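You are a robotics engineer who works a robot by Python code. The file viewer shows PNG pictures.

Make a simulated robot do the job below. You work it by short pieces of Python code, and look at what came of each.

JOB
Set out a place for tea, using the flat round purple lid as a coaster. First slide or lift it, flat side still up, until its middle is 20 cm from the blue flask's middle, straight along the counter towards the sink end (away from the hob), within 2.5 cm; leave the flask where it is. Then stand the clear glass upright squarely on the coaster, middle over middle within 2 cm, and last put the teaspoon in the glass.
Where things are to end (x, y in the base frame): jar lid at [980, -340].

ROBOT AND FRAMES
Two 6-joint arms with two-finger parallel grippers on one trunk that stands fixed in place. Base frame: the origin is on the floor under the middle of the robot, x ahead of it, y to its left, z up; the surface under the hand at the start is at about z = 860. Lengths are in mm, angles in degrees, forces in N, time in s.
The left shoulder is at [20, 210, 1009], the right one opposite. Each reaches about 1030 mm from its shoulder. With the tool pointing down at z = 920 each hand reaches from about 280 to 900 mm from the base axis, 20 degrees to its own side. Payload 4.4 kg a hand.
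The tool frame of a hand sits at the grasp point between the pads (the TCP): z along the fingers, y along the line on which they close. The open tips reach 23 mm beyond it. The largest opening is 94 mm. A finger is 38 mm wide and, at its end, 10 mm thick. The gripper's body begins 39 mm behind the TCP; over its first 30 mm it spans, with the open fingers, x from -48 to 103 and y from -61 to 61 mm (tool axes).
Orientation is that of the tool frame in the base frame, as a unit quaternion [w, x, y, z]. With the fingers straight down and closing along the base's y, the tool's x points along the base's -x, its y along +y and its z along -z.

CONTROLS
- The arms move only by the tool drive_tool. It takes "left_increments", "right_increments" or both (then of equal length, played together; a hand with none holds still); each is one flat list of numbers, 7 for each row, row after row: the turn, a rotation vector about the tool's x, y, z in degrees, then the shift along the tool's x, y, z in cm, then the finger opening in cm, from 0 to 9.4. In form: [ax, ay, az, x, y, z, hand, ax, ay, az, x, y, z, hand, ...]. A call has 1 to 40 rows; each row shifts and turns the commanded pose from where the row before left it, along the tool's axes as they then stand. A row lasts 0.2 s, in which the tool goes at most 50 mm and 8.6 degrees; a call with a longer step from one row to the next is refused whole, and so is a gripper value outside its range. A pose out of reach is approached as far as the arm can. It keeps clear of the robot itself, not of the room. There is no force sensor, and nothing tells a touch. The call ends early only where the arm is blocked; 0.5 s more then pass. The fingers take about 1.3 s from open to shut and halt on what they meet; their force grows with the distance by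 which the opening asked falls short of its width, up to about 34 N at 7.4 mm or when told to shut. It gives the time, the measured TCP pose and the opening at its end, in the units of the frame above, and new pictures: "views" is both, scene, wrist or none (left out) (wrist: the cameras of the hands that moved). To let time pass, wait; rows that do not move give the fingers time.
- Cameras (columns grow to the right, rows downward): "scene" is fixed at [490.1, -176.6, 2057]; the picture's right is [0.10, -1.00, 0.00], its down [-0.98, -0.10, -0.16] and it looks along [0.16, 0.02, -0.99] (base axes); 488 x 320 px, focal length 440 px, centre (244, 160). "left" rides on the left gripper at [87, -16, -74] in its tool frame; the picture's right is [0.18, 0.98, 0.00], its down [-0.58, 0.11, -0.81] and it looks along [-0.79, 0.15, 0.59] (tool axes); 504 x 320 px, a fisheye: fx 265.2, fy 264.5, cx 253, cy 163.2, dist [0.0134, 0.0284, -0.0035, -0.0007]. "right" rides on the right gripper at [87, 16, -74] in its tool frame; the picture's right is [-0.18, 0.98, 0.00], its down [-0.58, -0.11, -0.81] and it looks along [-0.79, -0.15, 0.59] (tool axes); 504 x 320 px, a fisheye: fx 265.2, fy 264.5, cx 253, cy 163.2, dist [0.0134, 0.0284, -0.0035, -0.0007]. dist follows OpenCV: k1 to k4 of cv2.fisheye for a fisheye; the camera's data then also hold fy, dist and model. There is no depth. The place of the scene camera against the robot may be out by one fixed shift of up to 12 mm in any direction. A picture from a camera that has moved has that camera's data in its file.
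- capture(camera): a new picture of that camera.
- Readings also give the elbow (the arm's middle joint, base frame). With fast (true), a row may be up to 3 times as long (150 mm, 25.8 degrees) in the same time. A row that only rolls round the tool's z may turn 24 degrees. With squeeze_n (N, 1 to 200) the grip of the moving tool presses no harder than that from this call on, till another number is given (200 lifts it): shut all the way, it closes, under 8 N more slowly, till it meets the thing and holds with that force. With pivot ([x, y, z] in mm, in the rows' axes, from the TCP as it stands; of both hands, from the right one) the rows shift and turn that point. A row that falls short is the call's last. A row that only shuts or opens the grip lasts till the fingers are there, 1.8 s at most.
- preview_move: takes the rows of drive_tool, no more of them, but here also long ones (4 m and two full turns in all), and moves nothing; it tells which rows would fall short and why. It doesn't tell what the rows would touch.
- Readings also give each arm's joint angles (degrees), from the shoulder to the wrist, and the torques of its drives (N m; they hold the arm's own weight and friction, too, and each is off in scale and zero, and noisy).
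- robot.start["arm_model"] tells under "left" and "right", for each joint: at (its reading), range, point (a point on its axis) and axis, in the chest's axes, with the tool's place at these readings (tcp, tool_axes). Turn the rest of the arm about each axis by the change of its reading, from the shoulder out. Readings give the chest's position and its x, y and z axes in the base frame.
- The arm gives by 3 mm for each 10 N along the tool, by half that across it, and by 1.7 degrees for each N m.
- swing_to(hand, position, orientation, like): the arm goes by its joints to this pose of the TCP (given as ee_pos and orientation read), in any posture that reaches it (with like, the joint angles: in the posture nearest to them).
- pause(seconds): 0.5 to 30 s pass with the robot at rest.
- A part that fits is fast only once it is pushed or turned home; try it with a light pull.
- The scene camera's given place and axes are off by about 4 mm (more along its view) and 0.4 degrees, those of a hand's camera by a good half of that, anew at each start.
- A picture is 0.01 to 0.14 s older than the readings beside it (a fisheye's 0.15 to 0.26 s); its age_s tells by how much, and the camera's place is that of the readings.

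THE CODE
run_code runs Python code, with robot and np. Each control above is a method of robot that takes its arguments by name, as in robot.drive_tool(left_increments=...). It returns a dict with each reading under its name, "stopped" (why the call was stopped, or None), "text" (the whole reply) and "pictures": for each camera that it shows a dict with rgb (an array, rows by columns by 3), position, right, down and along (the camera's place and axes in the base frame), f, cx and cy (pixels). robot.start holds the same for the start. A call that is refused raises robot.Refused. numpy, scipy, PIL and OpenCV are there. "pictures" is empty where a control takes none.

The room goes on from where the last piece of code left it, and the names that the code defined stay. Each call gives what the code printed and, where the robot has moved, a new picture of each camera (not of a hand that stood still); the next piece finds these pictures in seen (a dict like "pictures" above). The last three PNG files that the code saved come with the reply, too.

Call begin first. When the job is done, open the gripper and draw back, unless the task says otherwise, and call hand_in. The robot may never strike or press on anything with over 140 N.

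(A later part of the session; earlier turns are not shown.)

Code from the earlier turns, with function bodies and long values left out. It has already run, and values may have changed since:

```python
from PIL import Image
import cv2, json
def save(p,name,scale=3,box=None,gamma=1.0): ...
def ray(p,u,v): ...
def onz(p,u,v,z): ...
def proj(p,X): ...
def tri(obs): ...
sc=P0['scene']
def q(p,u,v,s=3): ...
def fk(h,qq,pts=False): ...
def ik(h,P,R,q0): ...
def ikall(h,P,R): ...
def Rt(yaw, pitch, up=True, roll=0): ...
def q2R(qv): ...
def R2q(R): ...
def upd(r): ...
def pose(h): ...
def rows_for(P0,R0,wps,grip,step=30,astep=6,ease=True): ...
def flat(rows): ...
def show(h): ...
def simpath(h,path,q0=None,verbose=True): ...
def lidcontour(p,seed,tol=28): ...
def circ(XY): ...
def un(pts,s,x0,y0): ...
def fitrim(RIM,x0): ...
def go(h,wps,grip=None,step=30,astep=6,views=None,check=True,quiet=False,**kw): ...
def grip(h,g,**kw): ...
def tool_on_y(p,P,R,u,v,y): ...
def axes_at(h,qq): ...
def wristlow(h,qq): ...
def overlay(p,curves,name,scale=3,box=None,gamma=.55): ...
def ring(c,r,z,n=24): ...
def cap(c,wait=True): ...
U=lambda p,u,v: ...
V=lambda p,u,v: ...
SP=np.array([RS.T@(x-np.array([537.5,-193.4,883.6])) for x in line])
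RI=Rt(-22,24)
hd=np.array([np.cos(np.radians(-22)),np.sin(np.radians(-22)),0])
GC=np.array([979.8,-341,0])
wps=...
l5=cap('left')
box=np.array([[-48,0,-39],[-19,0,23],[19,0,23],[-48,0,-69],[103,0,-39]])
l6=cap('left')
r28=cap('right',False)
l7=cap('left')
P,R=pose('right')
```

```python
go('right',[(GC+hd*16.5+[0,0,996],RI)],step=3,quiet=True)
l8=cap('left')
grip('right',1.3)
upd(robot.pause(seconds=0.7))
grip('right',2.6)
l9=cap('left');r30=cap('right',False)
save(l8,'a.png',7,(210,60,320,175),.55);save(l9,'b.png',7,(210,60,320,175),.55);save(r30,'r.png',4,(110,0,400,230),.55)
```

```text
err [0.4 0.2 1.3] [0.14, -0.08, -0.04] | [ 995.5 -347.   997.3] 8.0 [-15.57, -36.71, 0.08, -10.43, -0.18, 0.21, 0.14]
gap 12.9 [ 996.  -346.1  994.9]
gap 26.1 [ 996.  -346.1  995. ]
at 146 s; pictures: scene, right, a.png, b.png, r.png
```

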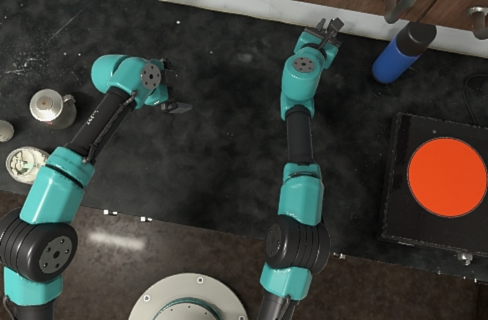

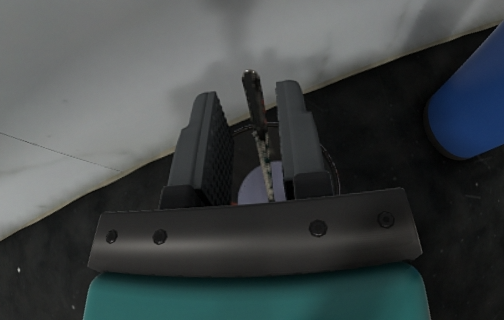

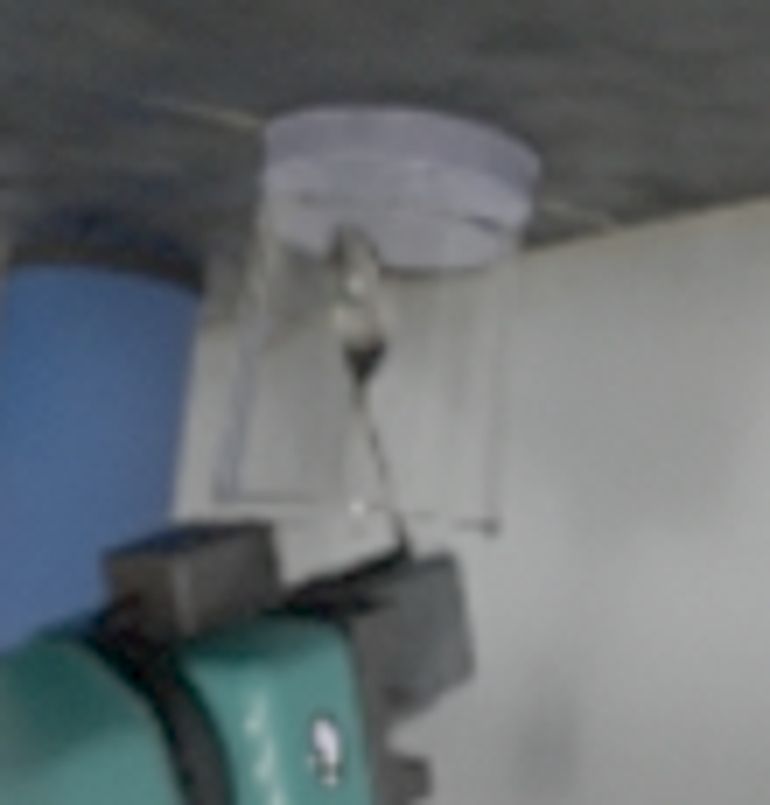

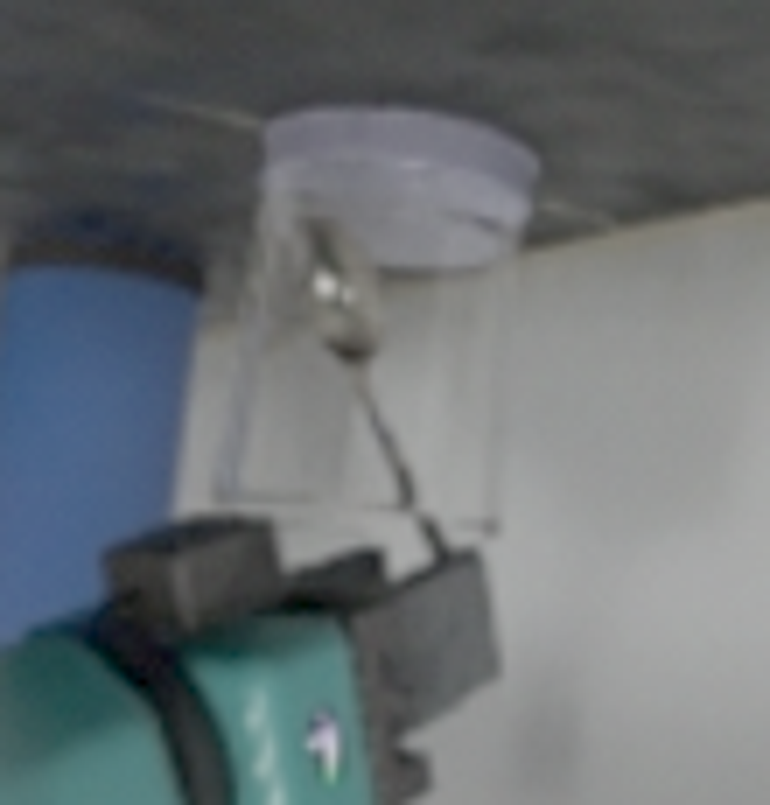

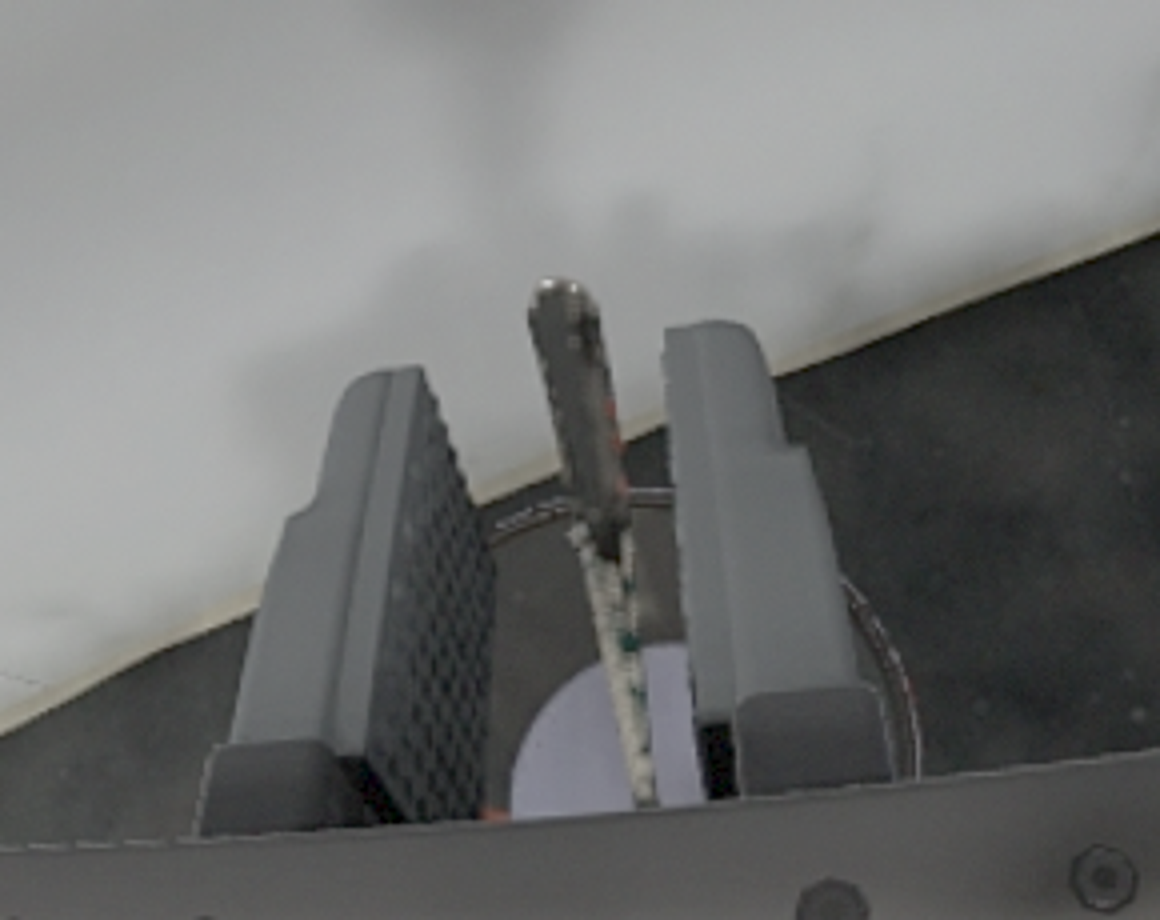

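```python
go('right',[(GC+hd*5+[0,0,1018],RI),(GC-hd*20+[0,0,1050],RI)],step=9,quiet=True)
grip('right',9.4)
go('right',[(GC-hd*30+[0,0,1060],Rt(-22,30))],step=9,quiet=True)
r31=cap('right');l10=cap('left',False)
overlay(r31,[ring((980,-340),37.5,874),ring((980,-340),39.5,963)],'a.png',4,(110,0,400,230))
go('right',[([840,-285,1060],Rt(-22,25))],step=20,quiet=True)
r32=cap('right');l11=cap('left',False)
overlay(r32,[ring((980,-340),37.5,874),ring((980,-340),39.5,963)],'b.png',4,(150,0,450,180))
Image.fromarray(np.ascontiguousarray(l11['rgb'][::-1,::-1])).save('t.png');save(np.ascontiguousarray(l11['rgb'][55:180,190:320][::-1,::-1]),'c.png',7,gamma=.55)
```

```text
err [ 1.5  0.7 -0.5] [0.14, -0.08, -0.04] | [ 962.8 -332.8 1049.5] 26.1 [-15.16, -36.53, 0.28, -11.89, -0.23, 0.22, 0.08]
gap 93.3 [ 962.8 -332.9 1049.3]
err [ 1.4  1.9 -0.3] [0.0, -0.13, 0.06] | [ 953.4 -327.9 1059.7] 93.3 [-14.97, -35.61, 0.14, -12.2, -0.59, 0.14, 0.09]
err [1.2 0.9 0.1] [-0.09, 0.07, 0.06] | [ 841.2 -284.1 1060.1] 93.3 [-12.82, -30.18, -0.17, -10.99, -0.02, 0.62, 0.05]
at 154 s; pictures: scene, right, b.png, t.png, c.png
```

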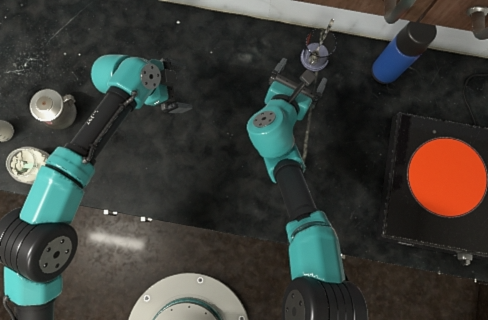

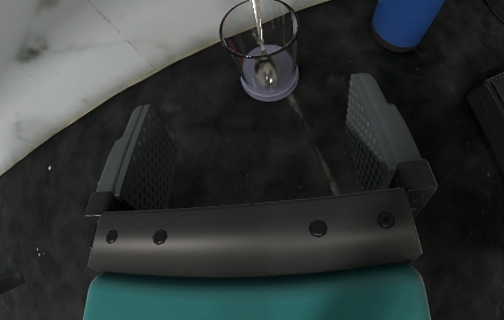

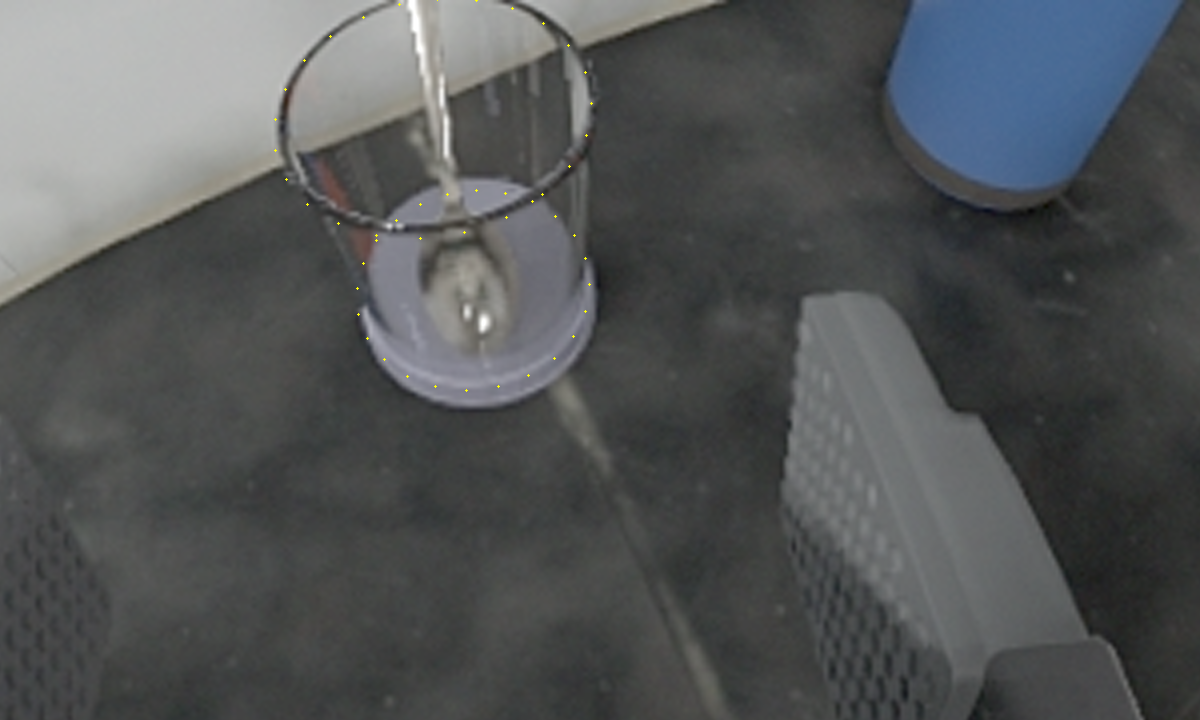

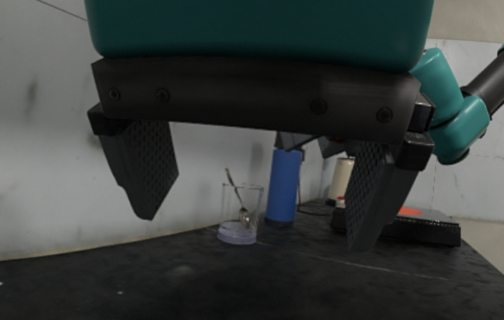

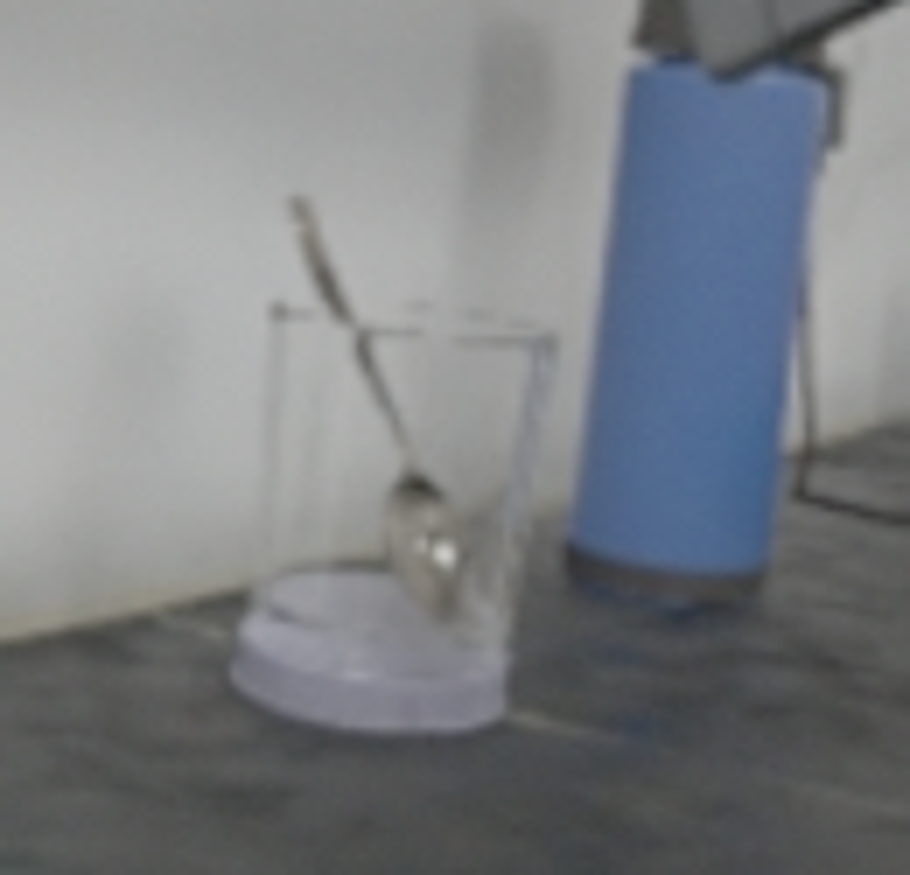

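```python
W=lambda pts:un(pts,4,150,0)
lidc=circ(np.array([onz(r32,u,v,860)[:2] for u,v in W([(372,352),(400,386),(440,404),(480,408),(530,397),(570,365),(594,325)])]))
rimc=circ(np.array([onz(r32,u,v,963)[:2] for u,v in W([(279,125),(300,62),(360,13),(560,28),(596,100),(565,175),(480,222),(400,232),(320,207)])]))
flc=circ(np.array([onz(r32,u,v,860)[:2] for u,v in W([(885,115),(900,155),(940,191),(1000,211),(1040,205),(1066,188)])]))
print(lidc,rimc,flc,np.linalg.norm(lidc[0]-flc[0]),np.degrees(np.arctan2(*(lidc[0]-flc[0]))),np.linalg.norm(lidc[0]-rimc[0]))
go('left',[([700,80,1100],Rt(-60,80,False)),([520,230,1210],Rt(-10,90,False))],quiet=True)
go('right',[([640,-230,1160],Rt(-20,42))],step=25,quiet=True)
upd(robot.pause(seconds=3))
s4=cap('scene',False);save(s4,'s.png',3,gamma=.6)
df=np.abs(cv2.GaussianBlur(s4['rgb'].astype(np.float32)-sc['rgb'],(3,3),0)).max(2);Image.fromarray(np.clip(df*4,0,255).astype(np.uint8)).resize((976,640)).save('d.png')
```

```text
(array([ 981. , -341.2]), np.float64(39.03938836413225), np.float64(0.2437863878369234)) (array([ 981.2, -341.7]), np.float64(39.89712157164553), np.float64(0.35160331194124506)) (array([ 960.8, -540.9]), np.float64(37.366613089858035), np.float64(0.2524860965042854)) 200.76811901510447 5.772817136634023 0.5738164507690231
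err [ 0.6  0.1 -1.3] [-0.07, 0.47, 0.13] | [ 520.6  230.1 1208.7] 93.9 [-6.7, -13.13, 0.96, -11.11, -1.32, -0.11, -0.01]
err [-0.9  1.3 -1.2] [-0.25, -0.25, 0.37] | [ 639.1 -228.7 1158.8] 93.3 [-8.31, -17.19, 0.19, -11.31, -0.61, 0.38, 0.06]
at 163 s; pictures: scene, right, left, s.png, d.png
```

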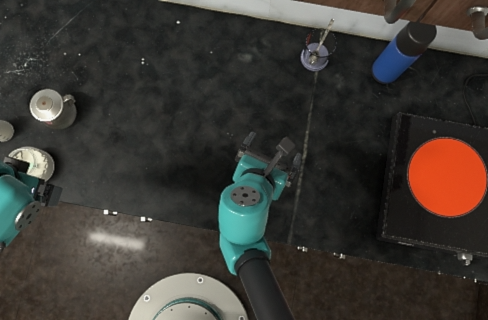

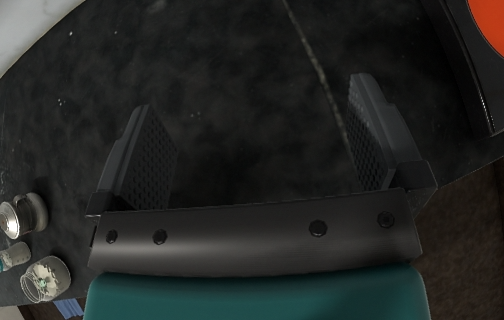

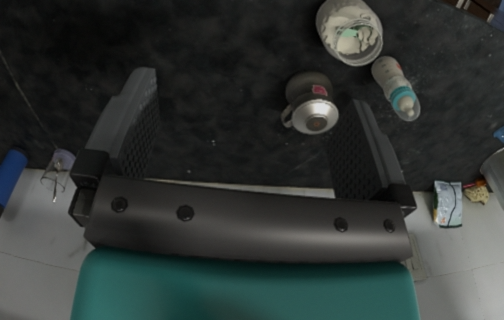

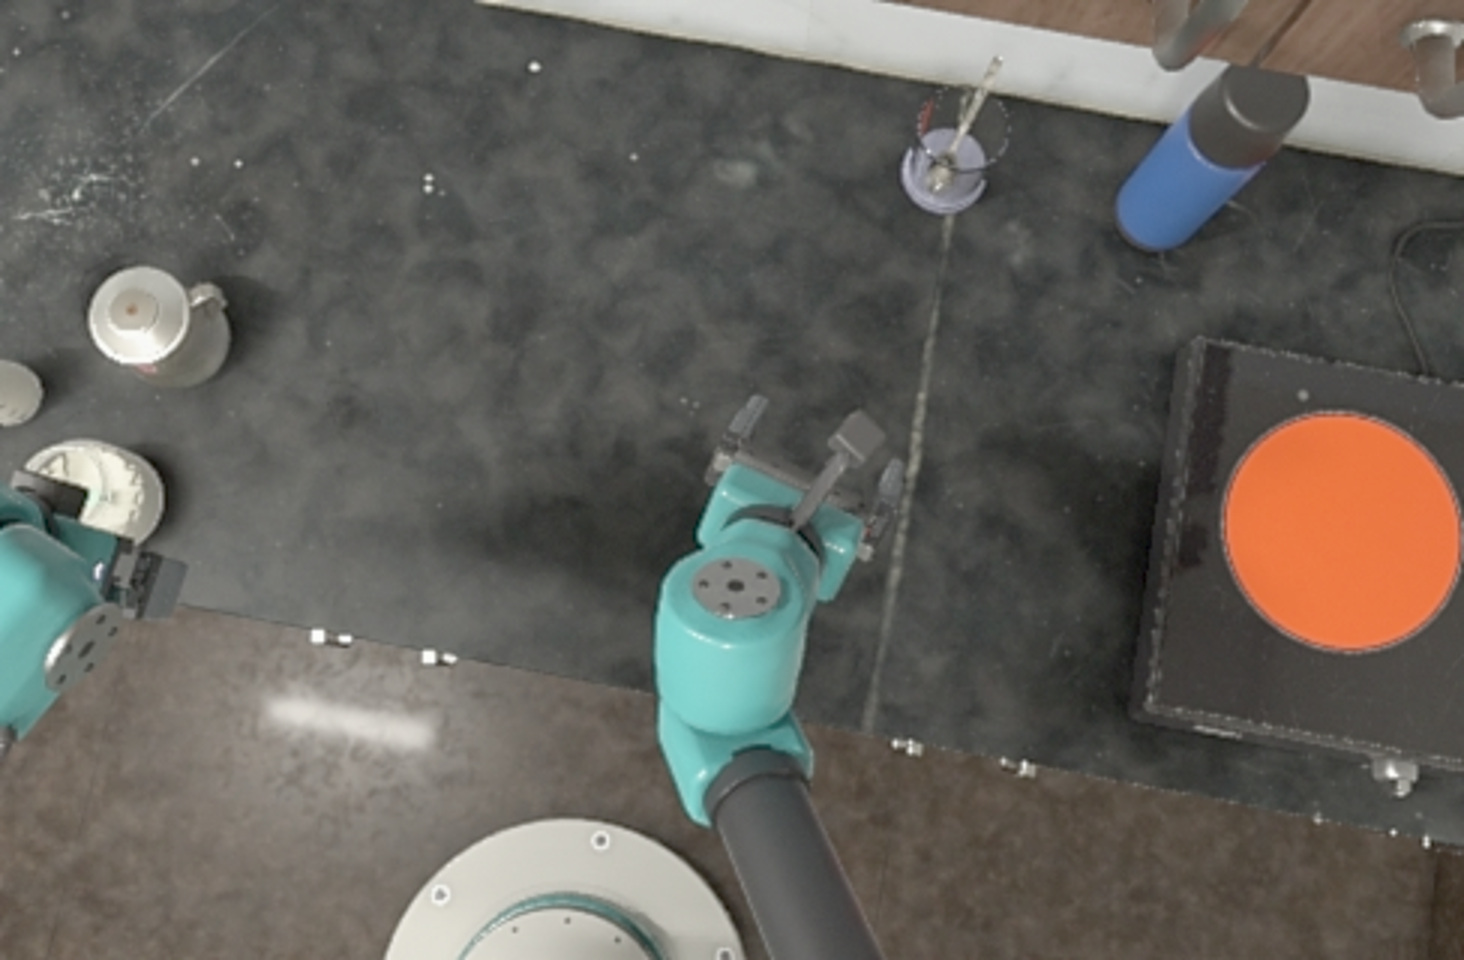

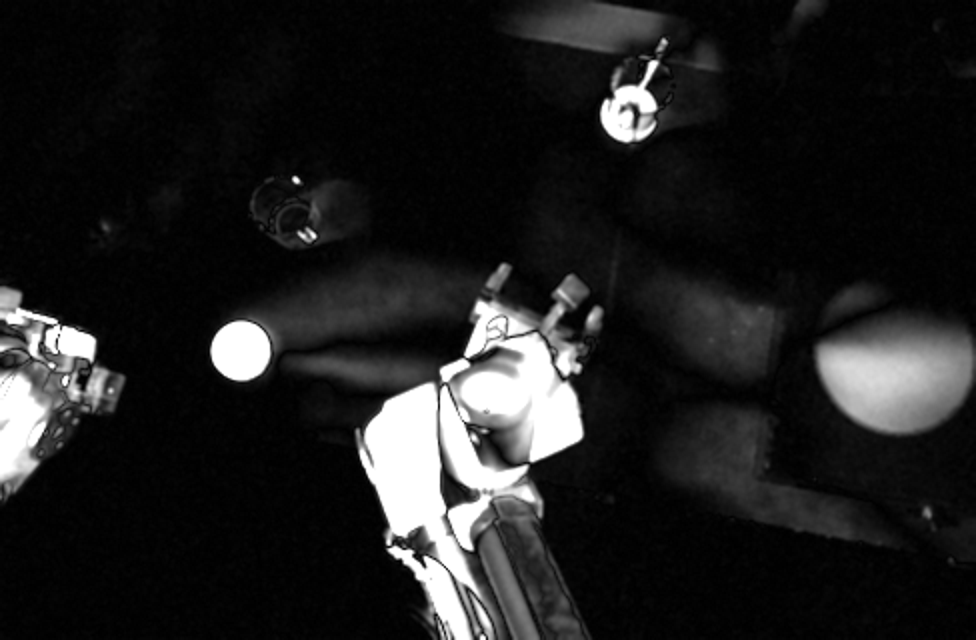

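Request:
hand_in()

```text
Handed in.
```

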